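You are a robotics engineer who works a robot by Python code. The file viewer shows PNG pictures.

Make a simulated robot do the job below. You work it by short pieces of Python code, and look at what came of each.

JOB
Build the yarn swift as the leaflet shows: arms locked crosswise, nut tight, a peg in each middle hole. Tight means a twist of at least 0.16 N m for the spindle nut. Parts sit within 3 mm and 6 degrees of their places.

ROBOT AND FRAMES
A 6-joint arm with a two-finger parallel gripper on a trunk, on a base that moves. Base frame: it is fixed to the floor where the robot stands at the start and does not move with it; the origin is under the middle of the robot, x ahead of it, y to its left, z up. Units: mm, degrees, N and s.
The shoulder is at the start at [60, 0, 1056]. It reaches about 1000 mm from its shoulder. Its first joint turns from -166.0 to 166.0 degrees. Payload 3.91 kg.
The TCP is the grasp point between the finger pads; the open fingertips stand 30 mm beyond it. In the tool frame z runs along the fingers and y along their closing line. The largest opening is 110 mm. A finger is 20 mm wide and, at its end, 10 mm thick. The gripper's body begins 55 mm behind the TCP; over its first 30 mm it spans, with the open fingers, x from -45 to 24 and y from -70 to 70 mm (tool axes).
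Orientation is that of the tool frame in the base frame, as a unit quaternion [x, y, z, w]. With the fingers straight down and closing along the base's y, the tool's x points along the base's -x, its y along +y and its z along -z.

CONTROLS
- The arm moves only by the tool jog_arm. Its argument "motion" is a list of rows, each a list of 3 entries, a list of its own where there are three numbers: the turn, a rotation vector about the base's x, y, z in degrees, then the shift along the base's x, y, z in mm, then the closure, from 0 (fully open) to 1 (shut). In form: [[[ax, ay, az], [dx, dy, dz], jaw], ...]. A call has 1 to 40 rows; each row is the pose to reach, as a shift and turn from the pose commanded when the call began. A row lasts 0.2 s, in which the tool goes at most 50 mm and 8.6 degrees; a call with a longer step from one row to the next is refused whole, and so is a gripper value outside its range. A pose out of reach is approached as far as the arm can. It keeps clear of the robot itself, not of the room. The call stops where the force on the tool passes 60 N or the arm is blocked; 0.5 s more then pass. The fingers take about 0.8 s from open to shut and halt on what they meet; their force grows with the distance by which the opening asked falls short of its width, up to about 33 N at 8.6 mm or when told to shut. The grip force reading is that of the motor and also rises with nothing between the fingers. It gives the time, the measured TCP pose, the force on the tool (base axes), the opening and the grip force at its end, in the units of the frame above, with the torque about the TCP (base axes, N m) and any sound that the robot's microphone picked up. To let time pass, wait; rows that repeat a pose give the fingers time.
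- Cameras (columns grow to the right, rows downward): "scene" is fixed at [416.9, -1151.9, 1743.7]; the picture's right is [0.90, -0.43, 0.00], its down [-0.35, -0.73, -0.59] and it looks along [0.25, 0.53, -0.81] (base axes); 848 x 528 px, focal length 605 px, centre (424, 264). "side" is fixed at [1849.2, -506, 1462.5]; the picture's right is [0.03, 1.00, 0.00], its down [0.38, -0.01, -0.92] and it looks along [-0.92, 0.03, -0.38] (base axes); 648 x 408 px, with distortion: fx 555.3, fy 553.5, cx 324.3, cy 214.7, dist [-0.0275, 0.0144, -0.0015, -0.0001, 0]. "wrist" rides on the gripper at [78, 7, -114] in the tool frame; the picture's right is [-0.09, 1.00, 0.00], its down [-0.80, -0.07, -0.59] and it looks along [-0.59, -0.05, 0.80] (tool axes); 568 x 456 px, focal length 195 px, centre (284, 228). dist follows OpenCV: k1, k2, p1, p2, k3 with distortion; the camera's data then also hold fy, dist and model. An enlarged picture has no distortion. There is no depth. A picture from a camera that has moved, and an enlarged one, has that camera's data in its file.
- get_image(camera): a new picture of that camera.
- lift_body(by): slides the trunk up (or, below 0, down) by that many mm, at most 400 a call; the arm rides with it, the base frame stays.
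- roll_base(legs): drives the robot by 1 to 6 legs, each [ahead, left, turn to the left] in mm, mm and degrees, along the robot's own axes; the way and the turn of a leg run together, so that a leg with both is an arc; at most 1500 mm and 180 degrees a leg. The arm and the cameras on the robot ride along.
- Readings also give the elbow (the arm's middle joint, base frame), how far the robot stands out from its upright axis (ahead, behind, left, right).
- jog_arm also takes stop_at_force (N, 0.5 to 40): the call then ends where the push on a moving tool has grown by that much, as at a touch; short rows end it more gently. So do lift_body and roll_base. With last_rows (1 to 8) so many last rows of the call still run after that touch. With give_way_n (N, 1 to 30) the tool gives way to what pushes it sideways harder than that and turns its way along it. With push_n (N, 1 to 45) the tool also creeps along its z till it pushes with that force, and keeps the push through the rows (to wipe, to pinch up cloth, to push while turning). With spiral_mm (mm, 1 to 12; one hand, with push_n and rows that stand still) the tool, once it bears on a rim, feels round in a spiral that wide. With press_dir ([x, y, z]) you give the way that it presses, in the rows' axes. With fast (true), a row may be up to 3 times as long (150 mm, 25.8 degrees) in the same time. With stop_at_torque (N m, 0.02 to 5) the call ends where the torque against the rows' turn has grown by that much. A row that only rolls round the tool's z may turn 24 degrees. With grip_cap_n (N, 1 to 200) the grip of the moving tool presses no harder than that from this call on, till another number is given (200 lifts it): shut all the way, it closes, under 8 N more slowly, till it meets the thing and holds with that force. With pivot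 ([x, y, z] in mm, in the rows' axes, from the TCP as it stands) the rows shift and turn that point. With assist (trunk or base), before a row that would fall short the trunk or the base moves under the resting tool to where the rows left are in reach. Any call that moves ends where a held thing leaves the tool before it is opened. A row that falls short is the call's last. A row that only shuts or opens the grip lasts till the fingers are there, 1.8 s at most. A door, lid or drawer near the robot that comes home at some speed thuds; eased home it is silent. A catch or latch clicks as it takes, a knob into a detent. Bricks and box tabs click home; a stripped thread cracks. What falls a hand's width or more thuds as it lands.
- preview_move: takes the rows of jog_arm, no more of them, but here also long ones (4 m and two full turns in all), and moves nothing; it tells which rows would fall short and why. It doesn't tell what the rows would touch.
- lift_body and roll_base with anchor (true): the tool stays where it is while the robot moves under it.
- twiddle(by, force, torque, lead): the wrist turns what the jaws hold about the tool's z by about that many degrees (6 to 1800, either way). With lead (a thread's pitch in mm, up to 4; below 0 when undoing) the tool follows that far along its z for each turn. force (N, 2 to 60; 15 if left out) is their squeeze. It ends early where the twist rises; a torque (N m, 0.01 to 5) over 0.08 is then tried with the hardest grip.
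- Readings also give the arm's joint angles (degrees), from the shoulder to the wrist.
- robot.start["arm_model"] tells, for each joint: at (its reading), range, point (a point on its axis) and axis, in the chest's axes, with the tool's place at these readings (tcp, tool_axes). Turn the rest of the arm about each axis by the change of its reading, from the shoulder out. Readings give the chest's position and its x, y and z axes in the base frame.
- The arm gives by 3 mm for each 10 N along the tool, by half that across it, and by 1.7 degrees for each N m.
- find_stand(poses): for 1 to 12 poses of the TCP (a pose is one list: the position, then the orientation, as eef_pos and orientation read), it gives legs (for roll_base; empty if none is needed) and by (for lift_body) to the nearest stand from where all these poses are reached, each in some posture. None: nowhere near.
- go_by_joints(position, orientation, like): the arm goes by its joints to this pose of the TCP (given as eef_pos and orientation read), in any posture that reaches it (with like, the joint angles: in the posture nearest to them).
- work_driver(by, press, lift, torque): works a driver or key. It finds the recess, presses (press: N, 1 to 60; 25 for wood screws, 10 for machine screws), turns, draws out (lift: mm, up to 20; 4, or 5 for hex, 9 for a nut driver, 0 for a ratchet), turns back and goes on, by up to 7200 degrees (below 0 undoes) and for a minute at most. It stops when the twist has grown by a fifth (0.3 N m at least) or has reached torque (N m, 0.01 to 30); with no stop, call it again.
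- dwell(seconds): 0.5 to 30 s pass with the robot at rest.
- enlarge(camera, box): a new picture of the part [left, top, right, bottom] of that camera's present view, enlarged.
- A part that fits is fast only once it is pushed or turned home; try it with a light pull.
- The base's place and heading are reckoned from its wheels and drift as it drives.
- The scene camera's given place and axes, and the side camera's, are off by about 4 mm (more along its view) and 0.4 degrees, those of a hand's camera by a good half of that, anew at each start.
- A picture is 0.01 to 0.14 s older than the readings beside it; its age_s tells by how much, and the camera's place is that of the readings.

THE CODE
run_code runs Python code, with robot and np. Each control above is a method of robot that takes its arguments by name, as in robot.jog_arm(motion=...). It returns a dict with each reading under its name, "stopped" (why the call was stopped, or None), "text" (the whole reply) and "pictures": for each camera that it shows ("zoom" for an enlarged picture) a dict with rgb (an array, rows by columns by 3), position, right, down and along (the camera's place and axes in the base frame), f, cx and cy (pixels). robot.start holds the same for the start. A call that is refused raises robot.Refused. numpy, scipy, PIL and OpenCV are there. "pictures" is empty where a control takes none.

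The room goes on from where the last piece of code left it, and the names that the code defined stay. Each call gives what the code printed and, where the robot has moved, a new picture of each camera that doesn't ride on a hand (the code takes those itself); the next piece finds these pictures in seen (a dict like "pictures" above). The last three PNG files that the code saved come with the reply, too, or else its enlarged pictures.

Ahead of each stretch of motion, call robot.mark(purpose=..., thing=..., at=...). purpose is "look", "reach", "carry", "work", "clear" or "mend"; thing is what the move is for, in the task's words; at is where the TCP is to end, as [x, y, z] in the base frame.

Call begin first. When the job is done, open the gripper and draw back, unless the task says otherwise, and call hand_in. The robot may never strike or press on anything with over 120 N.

Request:
begin()

```text
The code runs in /workdir/runs/start0.
t: 0.0
eef_pos: [387.8, 38.9, 1152.5]
orientation: [0.001, 1.0, 0.0, 0.0]
ft_force: [0.3, 0.6, -0.3]
wrist_torque: [0.01, -0.01, 0.01]
gripper_width: 110.0
gripper_force: 0.1
joint angles: [-18.2, 4.4, 0.0, 99.0, 0.0, 76.6, 18.2]
elbow: [43.2, -4.2, 1488.7]
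trunk travel left (down, up): [-471.0, 69.0]
robot x, y, heading: [-1.5, 1.3, -0.4]
stands out: [432.0, 280.0, 280.0, 280.0]
chest position: [0.3, 0.7, 1056.5]
chest axes: [[1.0, 0.0, -0.0002], [0.0, 1.0, -0.0001], [0.0002, 0.0001, 1.0]]
at 0 s; pictures: scene, side
```

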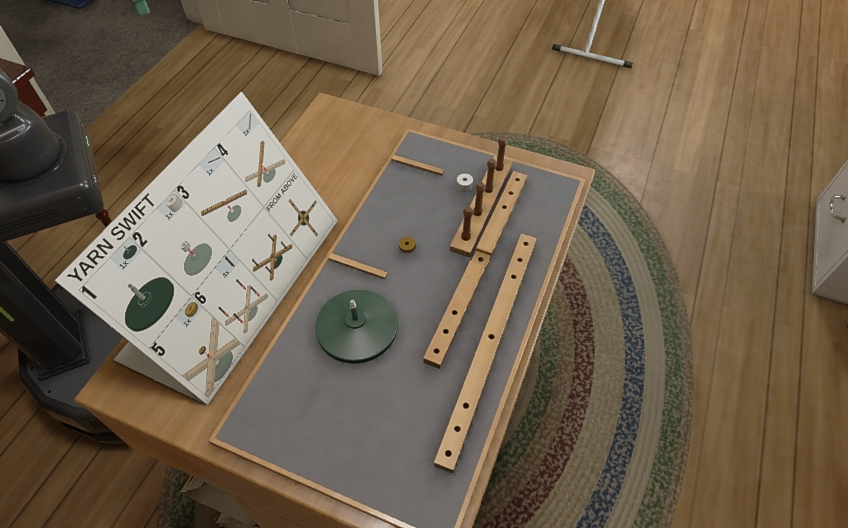

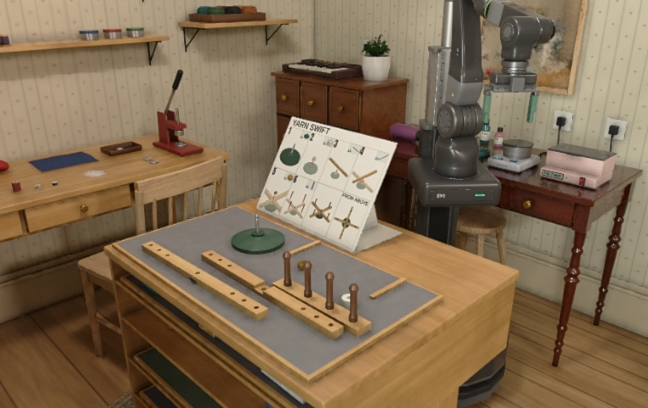

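```python
print(robot.start.keys())
print({k:v for k,v in robot.start.items() if k not in ('pictures','text')})
from PIL import Image
def sv(r,name,key=None):
    p=r['pictures']; k=key or list(p.keys())[0]
    Image.fromarray(p[k]['rgb']).save(name); return p[k]
a=sv(robot.enlarge(camera='scene',box=[50,85,345,410]),'a.png')
b=sv(robot.enlarge(camera='side',box=[250,110,410,260]),'b.png')
c=sv(robot.enlarge(camera='scene',box=[380,120,560,290]),'c.png')
print({k:v for k,v in a.items() if k!='rgb'}, a['rgb'].shape)
```

```text
dict_keys(['stopped', 'text', 't', 'eef_pos', 'orientation', 'ft_force', 'wrist_torque', 'gripper_width', 'gripper_force', 'joint angles', 'elbow', 'trunk travel left (down, up)', 'robot x, y, heading', 'stands out', 'chest position', 'chest axes', 'pictures', 'arm_model'])
{'stopped': None, 't': 0.0, 'eef_pos': [387.8, 38.9, 1152.5], 'orientation': [0.001, 1.0, 0.0, 0.0], 'ft_force': [0.3, 0.6, -0.3], 'wrist_torque': [0.01, -0.01, 0.01], 'gripper_width': 110.0, 'gripper_force': 0.1, 'joint angles': [-18.2, 4.4, 0.0, 99.0, 0.0, 76.6, 18.2], 'elbow': [43.2, -4.2, 1488.7], 'trunk travel left (down, up)': [-471.0, 69.0], 'robot x, y, heading': [-1.5, 1.3, -0.4], 'stands out': [432.0, 280.0, 280.0, 280.0], 'chest position': [0.3, 0.7, 1056.5], 'chest axes': [[1.0, 0.0, -0.0002], [0.0, 1.0, -0.0001], [0.0002, 0.0001, 1.0]], 'arm_model': {'at': [-18.2, 4.43, 0.0, 98.98, 0.0, 76.58, 18.2], 'range': [[-164.0, 164.0], [-84.0, 118.0], [0.0, 0.0], [2.0, 152.0], [-164.0, 164.0], [-115.0, 115.0], [-172.0, 172.0]], 'point': [[59.9, -0.1, -179.9], [59.8, -0.1, 0.1], [69.3, 3.0, 128.7], [44.0, -5.4, 432.7], [139.4, 26.0, 357.4], [386.0, 38.6, 300.6], [386.0, 38.6, 230.6]], 'axis': [[0.0002, 0.0001, -1.0], [-0.3124, 0.95, 0.0001], [0.0, 0.0, 0.0], [-0.3124, 0.95,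 0.0001], [0.9241, 0.3039, -0.2318], [-0.3124, 0.95, 0.0], [0.0002, 0.0001, -1.0]], 'slides': [False, False, False, False, False, False, False], 'tcp': [386.0, 38.6, 95.6], 'tool_axes': [[-1.0, 0.0, -0.0002], [0.0, 1.0, 0.0001], [0.0002, 0.0001, -1.0]]}}
{'position': array([  416.9, -1151.9,  1743.7]), 'right': array([ 0.9039, -0.4278,  0.    ]), 'down': array([-0.3462, -0.7314, -0.5875]), 'along': array([ 0.2514,  0.5311, -0.8092]), 'f': 982.3, 'cx': 688.8, 'cy': 290.8, 'age_s': 0.121} (528, 848, 3)
at 0 s; pictures: a.png, b.png, c.png
```

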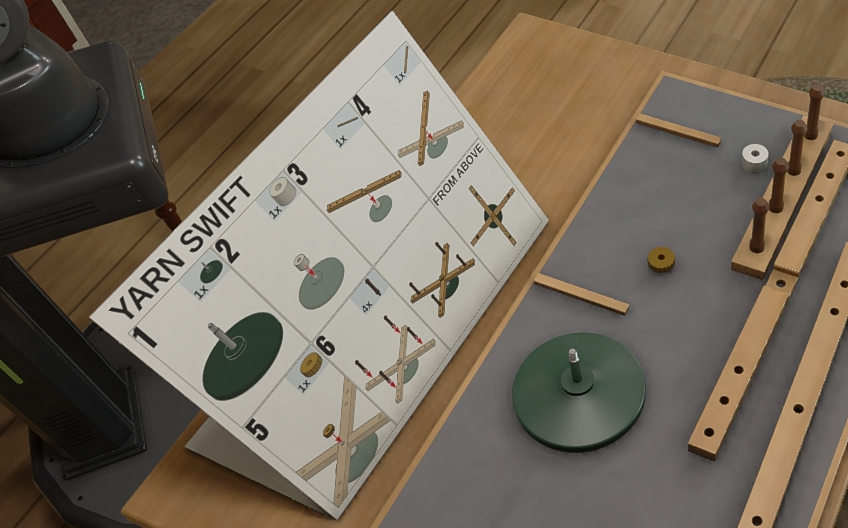

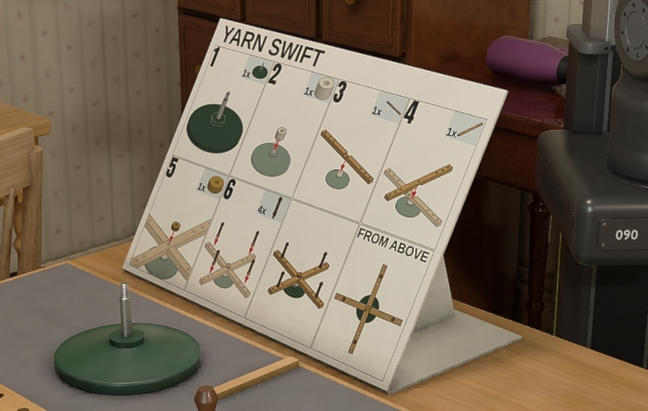

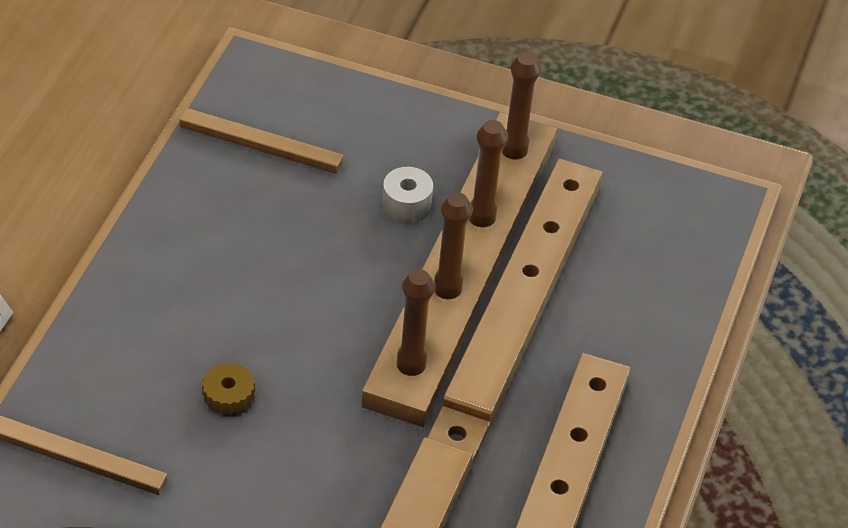

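```python
a=sv(robot.enlarge(camera='side',box=[272,118,342,185]),'a.png')
b=sv(robot.enlarge(camera='side',box=[325,130,395,197]),'b.png')
c=sv(robot.enlarge(camera='side',box=[258,165,368,255]),'c.png')
```

```text
at 0 s; pictures: a.png, b.png, c.png
```

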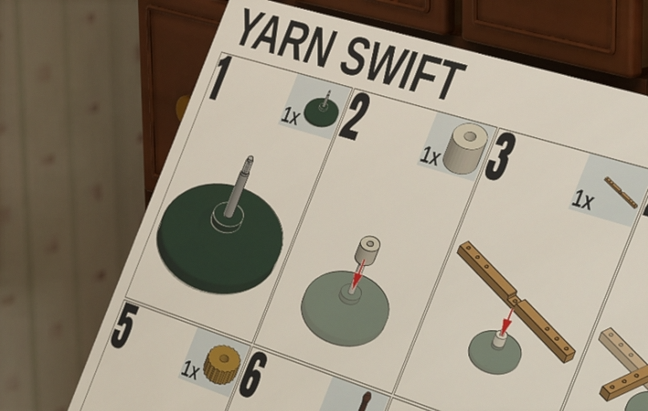

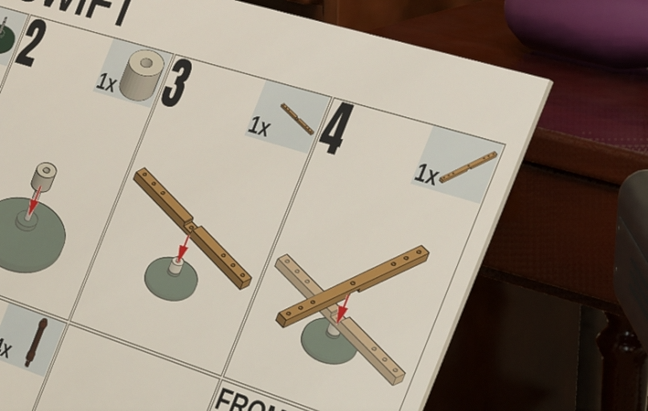

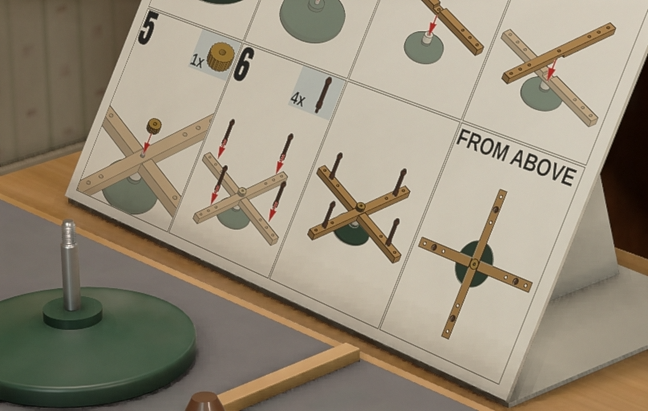

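```python
a=sv(robot.enlarge(camera='scene',box=[160,120,310,240]),'a.png')
b=sv(robot.enlarge(camera='scene',box=[215,170,345,300]),'b.png')
c=sv(robot.enlarge(camera='scene',box=[145,260,295,400]),'c.png')
```

```text
at 0 s; pictures: a.png, b.png, c.png
```

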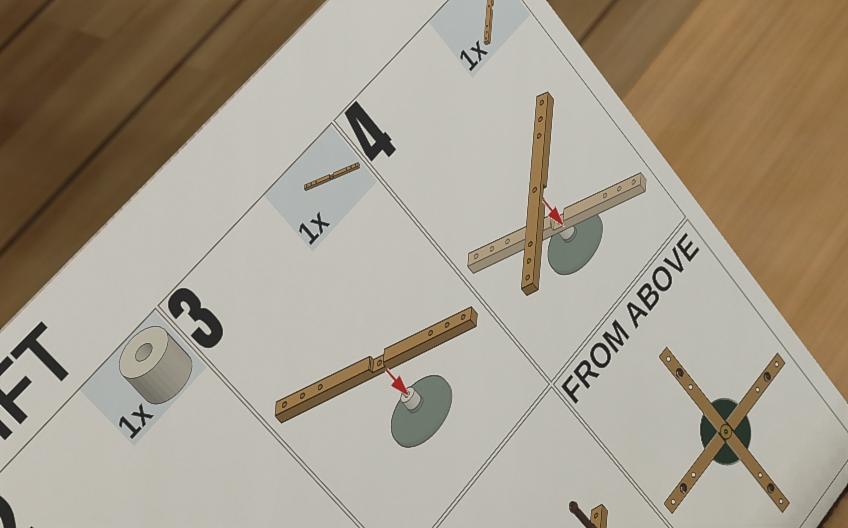

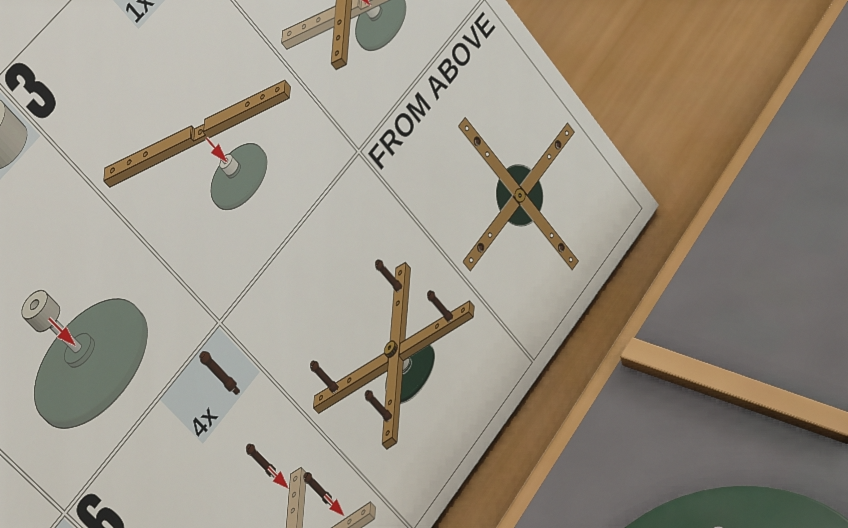

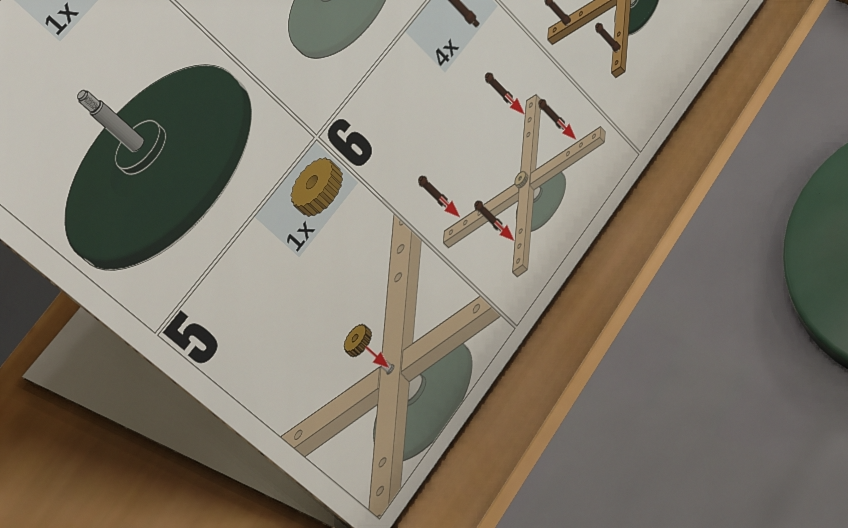

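```python
Z={}
def zoom(cam,box,name):
    p=sv(robot.enlarge(camera=cam,box=box),name+'.png'); Z[name]=p; return p
def ray(p,u,v):
    d=np.array(p['along'])+np.array(p['right'])*(u-p['cx'])/p['f']+np.array(p['down'])*(v-p['cy'])/p.get('fy',p['f'])
    return np.array(p['position'],float), d/np.linalg.norm(d)
def onz(p,u,v,z):
    o,d=ray(p,u,v); return o+d*(z-o[2])/d[2]
def proj(p,X):
    q=np.array(X,float)-np.array(p['position']); w=q@np.array(p['along'])
    return np.array([p['cx']+p['f']*(q@np.array(p['right']))/w, p['cy']+p.get('fy',p['f'])*(q@np.array(p['down']))/w])
def tri(*obs):
    A=np.zeros((3,3));b=np.zeros(3);R=[]
    for p,u,v in obs:
        o,d=ray(p,u,v);M=np.eye(3)-np.outer(d,d);A+=M;b+=M@o;R.append((o,M))
    X=np.linalg.solve(A,b)
    return X,[float(np.linalg.norm(M@(X-o))) for o,M in R]
zoom('scene',[300,270,430,370],'sc_base')
zoom('side',[215,200,305,262],'si_base')
zoom('side',[265,240,385,345],'si_pegs')
for k in Z: print(k,{a:b for a,b in Z[k].items() if a!='rgb'})
```

```text
sc_base {'position': array([  416.9, -1151.9,  1743.7]), 'right': array([ 0.9039, -0.4278,  0.    ]), 'down': array([-0.3462, -0.7314, -0.5875]), 'along': array([ 0.2514,  0.5311, -0.8092]), 'f': 3192.4, 'cx': 735.5, 'cy': -31.7, 'age_s': 0.121}
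si_base {'position': array([1849.2, -506. , 1462.5]), 'right': array([0.0339, 0.9994, 0.    ]), 'down': array([ 0.3817, -0.0129, -0.9242]), 'along': array([-0.9237,  0.0313, -0.382 ]), 'f': 3658.2, 'cx': 748.0, 'cy': 97.1, 'age_s': 0.111}
si_pegs {'position': array([1849.2, -506. , 1462.5]), 'right': array([0.0339, 0.9994, 0.    ]), 'down': array([ 0.3817, -0.0129, -0.9242]), 'along': array([-0.9237,  0.0313, -0.382 ]), 'f': 2156.5, 'cx': 321.1, 'cy': -98.7, 'age_s': 0.111}
at 0 s; pictures: sc_base.png, si_base.png, si_pegs.png
```

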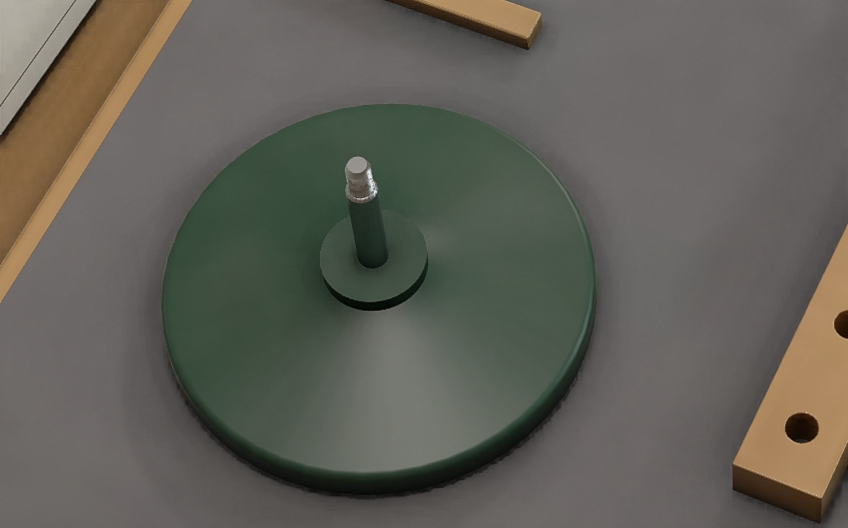

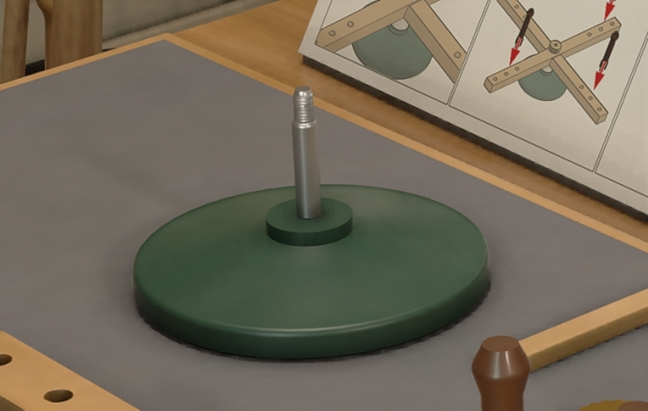

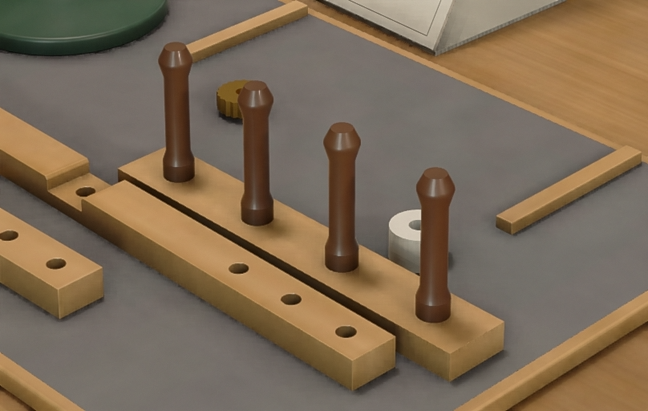

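```python
zoom('side',[135,230,275,325],'si_arms')
zoom('scene',[410,300,530,480],'sc_armsL')
zoom('scene',[440,130,560,290],'sc_armsR')
print(tri((Z['sc_base'],357,164),(Z['si_base'],302,89)))
print(tri((Z['sc_base'],373,258),(Z['si_base'],309,214)))
```

```text
(array([ 536.1147404 , -633.24456048,  925.79054361]), [0.8636427862345025, 0.8636427862346011])
(array([ 535.52939885, -633.53237615,  872.18379558]), [0.2648314492368073, 0.26483144923684215])
at 0 s; pictures: si_arms.png, sc_armsL.png, sc_armsR.png
```

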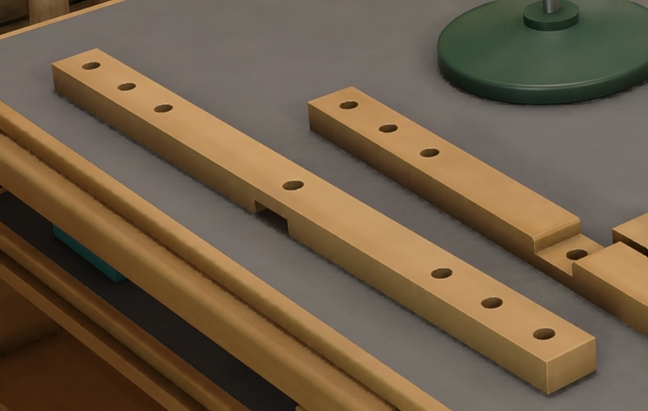

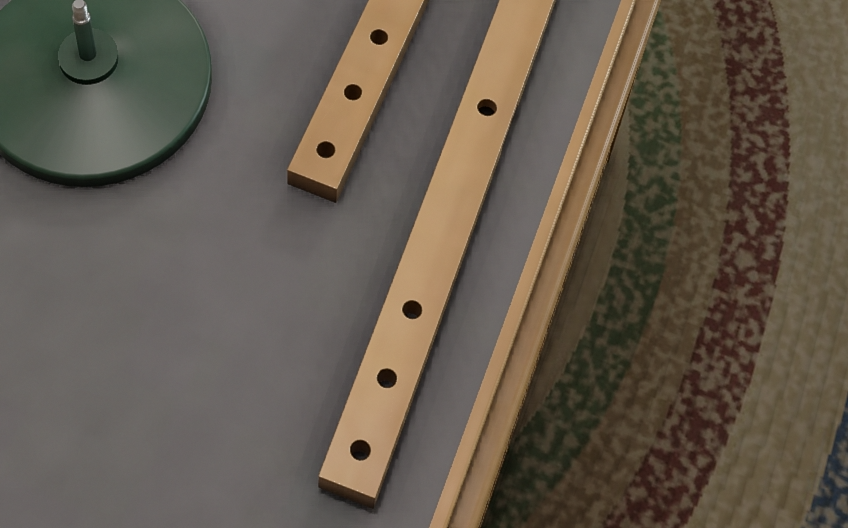

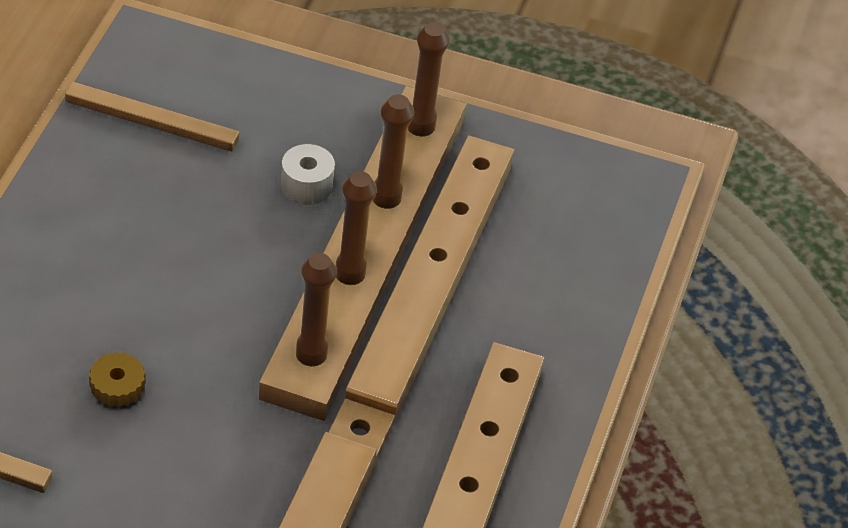

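```python
import cv2
np.set_printoptions(precision=1,suppress=True,linewidth=150)
def blob(p,u,v,r=18,fr=0.55):
    g=p['rgb'].astype(float).mean(2); u0,v0=int(u),int(v)
    x0=max(u0-r,0);y0=max(v0-r,0)
    w=g[y0:v0+r+1,x0:u0+r+1]
    bg=np.median(w); lo=w.min()
    m=(w<lo+(bg-lo)*fr).astype(np.uint8)
    n,l,st,c=cv2.connectedComponentsWithStats(m)
    k=1+np.argmin([np.hypot(c[i][0]+x0-u,c[i][1]+y0-v) + (1000 if st[i,4]<20 else 0) for i in range(1,n)])
    cn=max(cv2.findContours((l==k).astype(np.uint8),cv2.RETR_EXTERNAL,cv2.CHAIN_APPROX_NONE)[0],key=len)
    h=cv2.convexHull(cn); M=cv2.moments(h)
    return (M['m10']/M['m00']+x0, M['m01']/M['m00']+y0, st[k,2],st[k,3])
def T(n1,a,n2,b,r=16):
    A=blob(Z[n1],*a,r=r,fr=0.7);B=blob(Z[n2],*b,r=r,fr=0.7)
    X,e=tri((Z[n1],*A[:2]),(Z[n2],*B[:2])); 
    d=np.linalg.norm(X-Z[n1]['position'])*0+((X-Z[n1]['position'])@Z[n1]['along'])
    print(X,round(e[0],2),np.array(A),np.array(B),'dia',round(A[2]*d/Z[n1]['f'],1)); return X
print('upper arm')
U=[T('sc_armsL',(360,450),'si_arms',(91,66)),T('sc_armsL',(387,378),'si_arms',(126,87)),T('sc_armsL',(412,309),'si_arms',(163,108)),T('sc_armsL',(487,107),'si_arms',(293,185)),
T('sc_armsR',(468,484),'si_arms',(441,273)),T('sc_armsR',(489,429),'si_arms',(491,303)),T('sc_armsR',(509,375),'si_arms',(544,334))]
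print('lower arm')
L=[T('sc_armsL',(326,149),'si_arms',(348,105)),T('sc_armsL',(353,92),'si_arms',(388,128)),T('sc_armsL',(379,37),'si_arms',(429,152)),T('sc_armsR',(360,427),'si_arms',(577,254),r=13),
T('sc_armsR',(438,254),'si_pegs',(239,268)),T('sc_armsR',(460,208),'si_pegs',(291,299)),T('sc_armsR',(481,163),'si_pegs',(346,332))]
print('peg tops')
for a,b in [((319,262),(175,47)),((359,180),(256,85)),((397,103),(341,128)),((433,31),(436,173))]:
    print(tri((Z['sc_armsR'],*a),(Z['si_pegs'],*b)))
print('spacer',tri((Z['sc_armsR'],308,163),(Z['si_pegs'],418,224)))
print('nut',tri((Z['sc_armsR'],117,374),(Z['si_pegs'],242,91)))
print('corners',tri((Z['sc_armsL'],319,477),(Z['si_arms'],97,48)),tri((Z['sc_armsL'],376,499),(Z['si_arms'],52,64)),tri((Z['sc_armsL'],375,507),(Z['si_arms'],53,91)))
print(tri((Z['sc_armsR'],494,343),(Z['si_arms'],596,338)),tri((Z['sc_armsR'],544,356),(Z['si_arms'],548,363)))
print(onz(Z['si_arms'],548,395,840))
```

```text
upper arm
[ 576.7 -899.1  859.5] 1.01 [359.9 449.7  21.   21. ] [90.9 65.5 19.   8. ] dia 10.5
[ 605.7 -871.7  859.6] 0.98 [386.5 377.7  20.   20. ] [126.2  86.5  19.    8. ] dia 10.3
[ 634.7 -844.2  859.8] 0.92 [411.8 309.1  20.   19. ] [162.9 108.1  19.    9. ] dia 10.5
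[ 729.  -755.1  860.1] 0.71 [486.6 107.1  20.   17. ] [292.6 185.   22.    9. ] dia 11.3
[ 823.4 -665.8  860.4] 0.44 [468.5 483.8  20.   16. ] [441.3 273.   22.   11. ] dia 10.8
[ 852.4 -638.3  860.5] 0.32 [489.1 428.3  19.   16. ] [491.6 302.5  22.   12. ] dia 10.4
[ 881.4 -611.   860.6] 0.28 [509.  374.9  19.   15. ] [543.7 333.6  22.   12. ] dia 10.7
lower arm
[ 634.7 -740.2  860.2] 0.84 [325.3 149.2  19.   17. ] [348.4 104.6  19.    8. ] dia 10.6
[ 664.7 -713.8  860.2] 0.77 [352.4  91.7  18.   16. ] [388.  128.1  19.    9. ] dia 10.2
[ 694.8 -687.5  860.3] 0.7 [378.6  36.6  18.   16. ] [429.1 152.5  19.    8. ] dia 10.5
[ 792.2 -601.8  851.8] 0.51 [359.7 426.7  20.   16. ] [576.3 254.1  22.   11. ] dia 11.1
[ 889.8 -516.1  861. ] 0.26 [437.7 254.3  18.   14. ] [238.3 268.4  20.   10. ] dia 10.6
[ 919.8 -489.6  861.2] 0.08 [459.6 207.9  18.   13. ] [291. 299.  21.  11.] dia 10.8
[ 949.8 -463.4  861.3] 0.09 [480.8 163.2  18.   13. ] [345.6 331.4  22.   12. ] dia 10.9
peg tops
(array([ 788.1, -549.8,  938.8]), [0.21951459853129843, 0.2195145985311503])
(array([ 835.8, -506.1,  939.1]), [0.1405575286318246, 0.1405575286318612])
(array([ 883.9, -463. ,  939. ]), [0.21632706122458875, 0.21632706122458223])
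(array([ 932. , -419.2,  939. ]), [0.37300173218508853, 0.37300173218505905])
spacer (array([ 853.7, -420.4,  863.8]), [0.13965395877194908, 0.13965395877205217])
nut (array([ 684.1, -514.1,  857.2]), [0.42786449633829976, 0.4278644963383724])
corners (array([ 552.1, -902.2,  859.1]), [0.6238244843372801, 0.6238244843370163]) (array([ 572.8, -923.5,  858.7]), [0.29435716157038433, 0.29435716157012803]) (array([ 573.8, -923.6,  842. ]), [1.4218631349005384, 1.421863134900441])
(array([ 885.8, -586.7,  860.1]), [0.2886629119706658, 0.2886629119707055]) (array([ 906.4, -607.3,  860.2]), [0.0022444693572215837, 0.0022444693575580073])
[ 902.1 -608.6  840. ]
at 0 s; pictures: none, as the robot has not moved
```

```python
S=robot.start['pictures']['scene']
Z['si_all']=zoom('side',[90,100,530,400],'si_all')
Z['sc_all']=zoom('scene',[0,40,620,528],'sc_all')
zoom('side',[400,0,560,230],'si_rob')
for n,uv in dict(c1=(321,93),c2=(76,402),c3=(595,170)).items(): print(n,onz(S,*uv,838))
for n,uv in dict(m1=(408,130),m2=(210,441),m3=(586,180)).items(): print(n,onz(S,*uv,846))
print({k:v for k,v in robot.start['pictures']['side'].items() if k!='rgb'})
```

```text
c1 [692.   -9.8 838. ]
c2 [  82.9 -565.8  838. ]
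c3 [1124.5 -491.   838. ]
m1 [ 819.1 -220.4  846. ]
m2 [ 261.5 -723.4  846. ]
m3 [1085.3 -512.7  846. ]
{'position': array([1849.2, -506. , 1462.5]), 'right': array([0., 1., 0.]), 'down': array([ 0.4, -0. , -0.9]), 'along': array([-0.9,  0. , -0.4]), 'f': 555.3, 'cx': 324.3, 'cy': 214.7, 'fy': 553.5, 'dist': array([-0.,  0., -0., -0.,  0.]), 'model': 'radial', 'age_s': 0.111}
at 0 s; pictures: si_all.png, sc_all.png, si_rob.png
```

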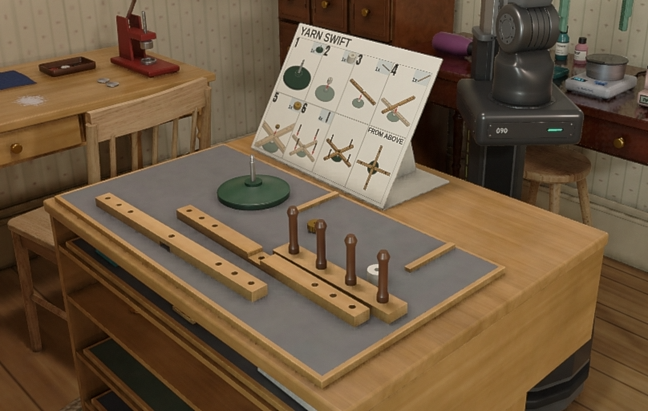

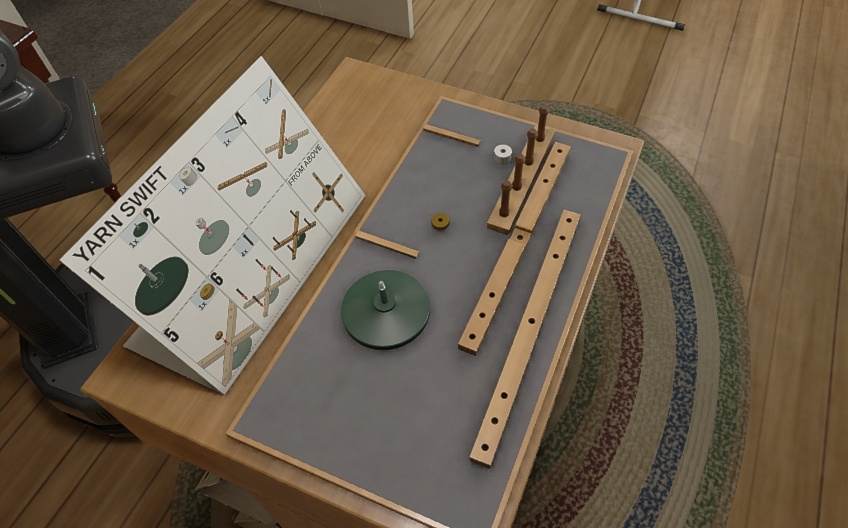

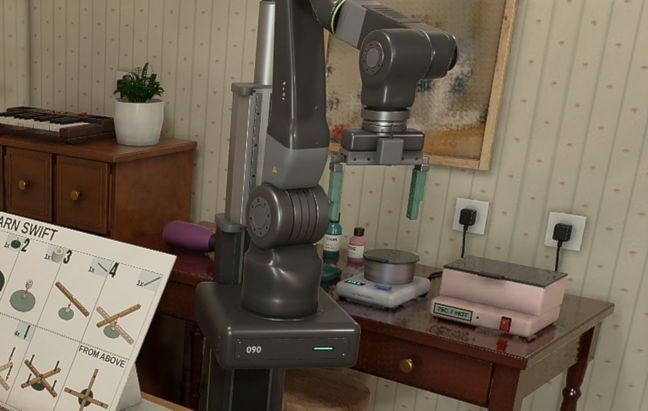

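```python
A_,B_=Z['sc_all'],Z['si_all']
pts={}
for n,a,b in [('leafTL',(60,260),(301,23)),('leafTR',(263,57),(446,57)),('leafBR',(365,197),(384,209)),('leafBL',(224,393),(251,149)),('tabR',(347,58),(607,234)),('matR',(441,97),(505,267)),('matL',(227,434),(222,144)),('matFR',(635,153),(323,381))]:
    X,e=tri((A_,*a),(B_,*b)); pts[n]=X; print(n,X,round(e[0],1))
th=np.arctan2(*(pts['matR']-pts['matL'])[[1,0]]); print(np.degrees(th))
uu=np.array([np.cos(th),np.sin(th),0]); vv=np.array([np.sin(th),-np.cos(th),0])
def tv(X): X=np.array(X,float); return np.array([X@uu,X@vv,X[2]])
for n,X in pts.items(): print(n,tv(X))
print('tabL',tv(onz(A_,82,390,838)))
print('spindle',tv([535.8,-633.4,926]))
for X in U+L: print(tv(X))
print('pegs',tv([788.1,-549.8,938.8]),tv([932,-419.2,939]),'spacer',tv([853.7,-420.4,863.8]),'nut',tv([684.1,-514.1,857]))
print('leaf foot',tv(onz(B_,449,182,840)),tv(onz(A_,124,346,840)))
```

```text
leafTL [ 173.9 -544.5 1094.6] 0.1
leafTR [ 496.4 -272.4 1096.4] 4.2
leafBR [ 589.5 -388.4  833.2] 1.1
leafBL [ 270.9 -657.9  832.9] 3.5
tabR [692.9  -2.2 830.2] 0.3
matR [ 820.3 -214.7  842.7] 0.6
matL [ 261.4 -724.   841.5] 2.7
matFR [1087.6 -509.2  841.9] 3.9
42.347392866855984
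leafTL [-238.3  519.6 1094.6]
leafTR [ 183.4  535.7 1096.4]
leafBR [174.1 684.2 833.2]
leafBL [-243.   668.7  832.9]
tabR [510.6 468.4 830.2]
matR [461.6 711.2 842.7]
matL [-294.6  711.2  841.5]
matFR [ 460.8 1109.   841.9]
tabL [-317.9  471.8  838. ]
spindle [-30.7 829.1 926. ]
[-179.4 1053.   859.5]
[-139.5 1052.3  859.6]
[ -99.5 1051.5  859.8]
[  30.2 1049.1  860.1]
[ 160.  1046.7  860.4]
[ 200.  1045.9  860.5]
[ 239.8 1045.3  860.6]
[-29.5 974.6 860.2]
[ 10.5 975.3 860.2]
[ 50.4 976.1 860.3]
[180.1 978.4 851.8]
[309.9 980.8 861. ]
[350.  981.5 861.2]
[389.8 982.3 861.3]
pegs [212.1 937.2 938.8] [406.4 937.6 939. ] spacer [347.8 885.8 863.8] nut [159.3 840.8 857. ]
leaf foot [191.1 510.5 840. ] [-236.8  483.2  840. ]
at 0 s; pictures: none, as the robot has not moved
```

```python
Si=zoom('side',[0,0,648,408],'si_full'); Sc=zoom('scene',[0,0,848,528],'sc_full')
print(Si['f'],Si['cx'],Si['cy'])
for n,uv in dict(door1=(381,75),door0=(205,28),T1=(555,50),T2=(630,67),cab=(813,291),cab2=(847,303),rugR=(692,390),rugT=(500,133),rugB=(672,527),flo1=(847,527),flo2=(847,0),flo3=(450,0)).items(): print(n,tv(onz(S,*uv,0)))
for n,uv in dict(leg1=(556,364),leg2=(597,324),stool=(483,270),f1=(647,407),f2=(647,330),chair=(99,353)).items(): print(n,tv(onz(Si,*uv,0)))
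print('cams',tv(S['position']),tv(Si['position']))
def xy(u,v,z): return uu*u+vv*v+np.array([0,0,z])
from scipy.spatial.transform import Rotation as Rot
def down(yaw):  # yaw: heading (deg) of the tool's -x in base frame
    return Rot.from_euler('z',yaw,degrees=True)*Rot.from_quat([0,1,0,0])
H=np.degrees(th)
poses=[list(xy(*p))+list(down(H+90).as_quat()) for p in [(348,886,875),(-31,829,905),(140,978,874),(0,1049,874),(406,937,940),(-151,709,990),(89,709,990),(-151,949,990)]]
print(robot.find_stand(poses=poses))
```

```text
549.2 324.1 215.4
door1 [1624.3   58.9   -0. ]
door0 [1631.6 -907.3    0. ]
T1 [2115.7  750.7    0. ]
T2 [2120.2 1109.2    0. ]
cab [1107.  1937.3    0. ]
cab2 [1098.8 2045.8    0. ]
rugR [ 572.7 1601.8    0. ]
rugT [1459.   688.6    0. ]
rugB [ 144.3 1607.     0. ]
flo1 [ 324.3 2045.5    0. ]
flo2 [3116.9 2046.6    0. ]
flo3 [2330.   130.1    0. ]
leg1 [ 348.4 -406.     0. ]
leg2 [ 351.1 -836.1    0. ]
stool [-308.6 -929.4    0. ]
f1 [ 702.7 -400.8    0. ]
f2 [ 532.3 -951.4    0. ]
chair [-1070.1   939.9     0. ]
cams [-467.8 1132.2 1743.7] [1025.8 1619.6 1462.5]
{'stopped': None, 'text': 'legs: [[975.0, -1050.0, 0.0], [0.0, 0.0, 90.0]]\nby: 0.0', 'legs': [[975.0, -1050.0, 0.0], [0.0, 0.0, 90.0]], 'by': 0.0, 'pictures': {}}
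at 0 s; pictures: scene, side, si_full.png, sc_full.png
```

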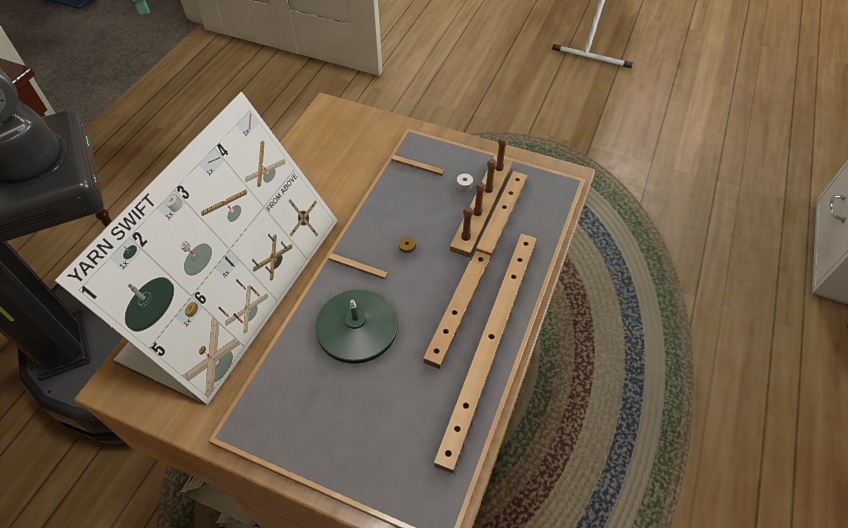

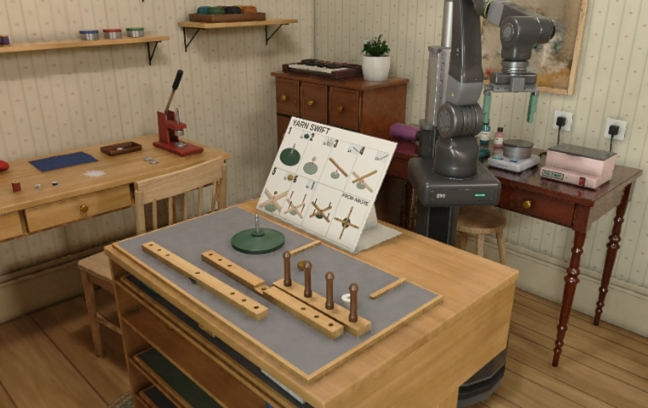

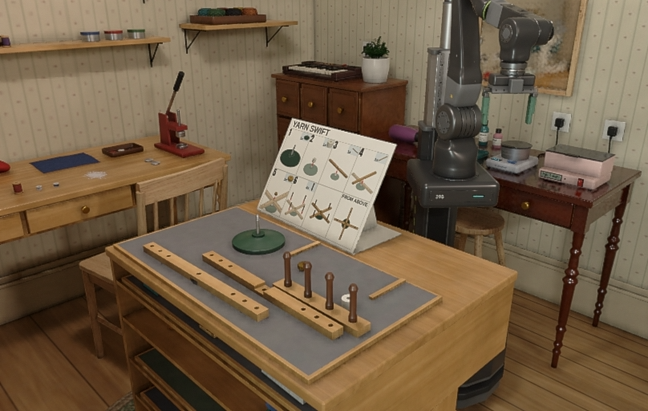

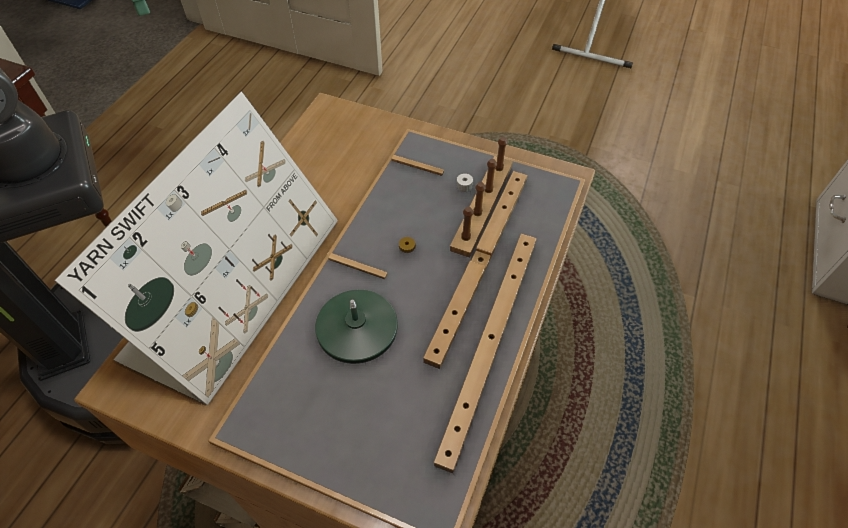

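```python
W=sv(robot.get_image(camera='wrist'),'w.png'); print({k:v for k,v in W.items() if k!='rgb'})
im=W['rgb'].copy(); im=cv2.resize(im,None,fx=2,fy=2,interpolation=cv2.INTER_CUBIC)
for u in range(0,1700,200):
    for v in range(-400,1700,200):
        X=xy(u,v,0)
        if (X-W['position'])@W['along']>50:
            q=proj(W,X)*2
            if 0<q[0]<1136 and 0<q[1]<912:
                cv2.circle(im,(int(q[0]),int(q[1])),2,(255,0,0),-1); 
                if u%400==0 and v%400==0: cv2.putText(im,f'{u},{v}',(int(q[0])+3,int(q[1])),0,0.4,(255,255,0))
Image.fromarray(im).save('w2.png')
```

```text
{'position': array([ 310.2,   46.2, 1266.1]), 'right': array([ 0.1,  1. , -0. ]), 'down': array([ 0.8, -0.1,  0.6]), 'along': array([ 0.6, -0.1, -0.8]), 'f': 194.9, 'cx': 284.0, 'cy': 228.0, 'age_s': 0.126}
at 0 s; pictures: w.png, w2.png
```

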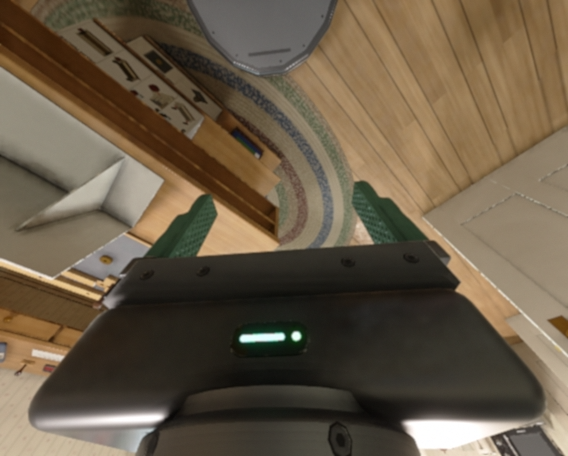

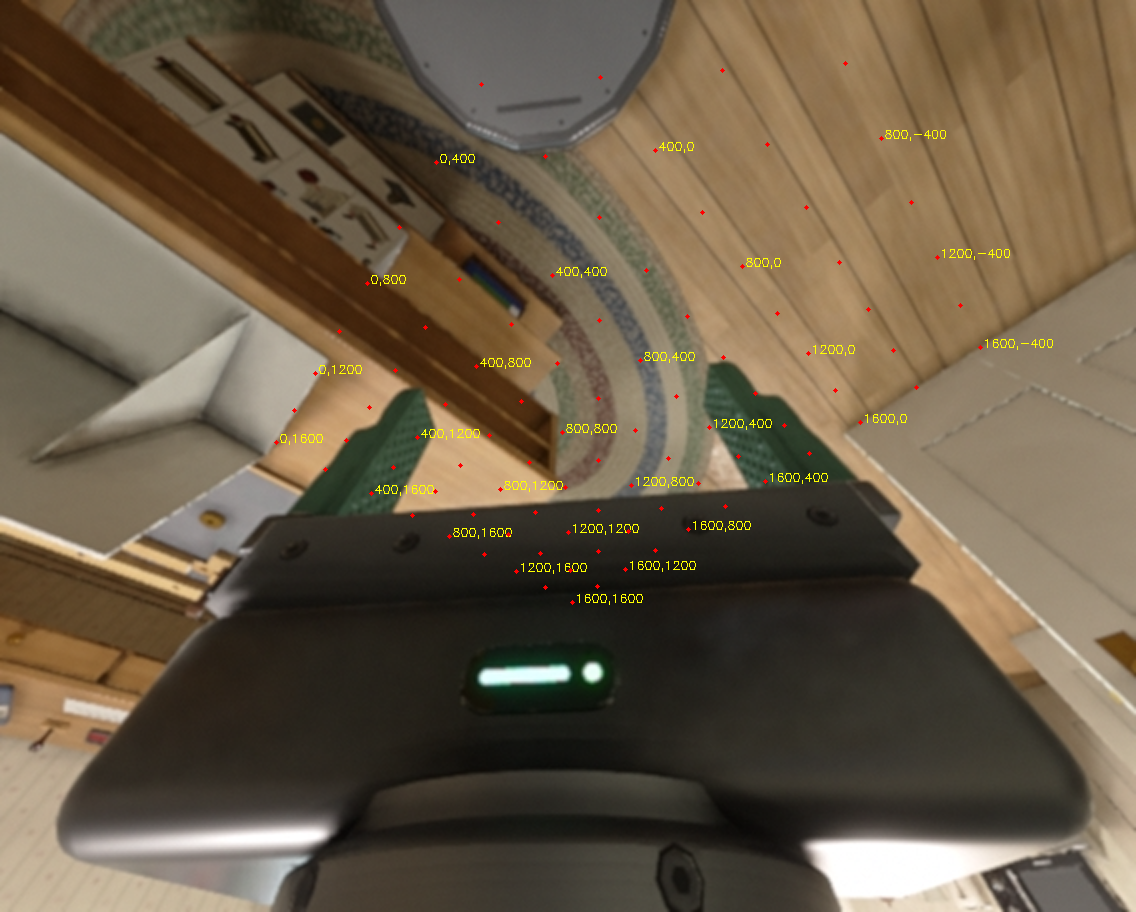

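```python
def zat(cam,X,name,k=6):
    P=Sc if cam=='scene' else Si if cam=='side' else None
    if P is None: raise
    P0=robot.start['pictures'][cam]
    q=proj(P0,X); h,w=P0['rgb'].shape[:2]
    return zoom(cam,[q[0]-w/k/2,q[1]-h/k/2,q[0]+w/k/2,q[1]+h/k/2],name)
def crop(p,X,r=80,s=3):
    q=proj(p,X); 
    M=np.array([[s,0,-(q[0]-r)*s],[0,s,-(q[1]-r)*s]],float)
    return cv2.warpAffine(p['rgb'],M,(int(2*r*s),int(2*r*s)),flags=cv2.INTER_CUBIC)
def circ(C,r,n=90,ax=None):
    t=np.linspace(0,2*np.pi,n,endpoint=False); return np.array(C,float)+np.c_[r*np.cos(t),r*np.sin(t),0*t]
def ov(p,X,curves,r=80,s=4,col=(255,0,0)):
    q=proj(p,X); im=crop(p,X,r,s)
    for cv_ in curves:
        for Y in cv_:
            w=(proj(p,Y)-(q-r))*s
            cv2.circle(im,(int(round(w[0])),int(round(w[1]))),1,col,-1)
    return im
def save(name,*ims):
    h=max(i.shape[0] for i in ims)
    Image.fromarray(np.hstack([np.pad(i,((0,h-i.shape[0]),(0,4),(0,0))) for i in ims])).save(name)
SP=np.array([535.8,-633.4,926.]); NUT=np.array([684.1,-514.1,857.2]); SPC=np.array([853.7,-420.4,863.8])
for cam in ('scene','side'):
    zat(cam,SP-[0,0,30],cam+'_sp'); zat(cam,NUT,cam+'_nut'); zat(cam,SPC,cam+'_spc'); zat(cam,[788.1,-549.8,900],cam+'_p0')
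def cz(C,z,r,n=40): return circ([C[0],C[1],z],r,n)
save('a.png',*[ov(Z[c+'_sp'],SP-[0,0,28],[cz(SP,925.8,3,12),cz(SP,912,5,16),cz(SP,872,5,16),cz(SP,872,18)],r=95,s=4) for c in ('scene','side')])
save('b.png',*[ov(Z[c+'_nut'],NUT-[0,0,6],[cz(NUT,857,4,16),cz(NUT,857,16),cz(NUT,842,16)],r=70,s=5) for c in ('scene','side')])
save('c.png',*[ov(Z[c+'_spc'],SPC-[0,0,10],[cz(SPC,864,5.5,16),cz(SPC,864,16),cz(SPC,842,16)],r=70,s=5) for c in ('scene','side')])
```

```text
at 0 s; pictures: a.png, b.png, c.png
```

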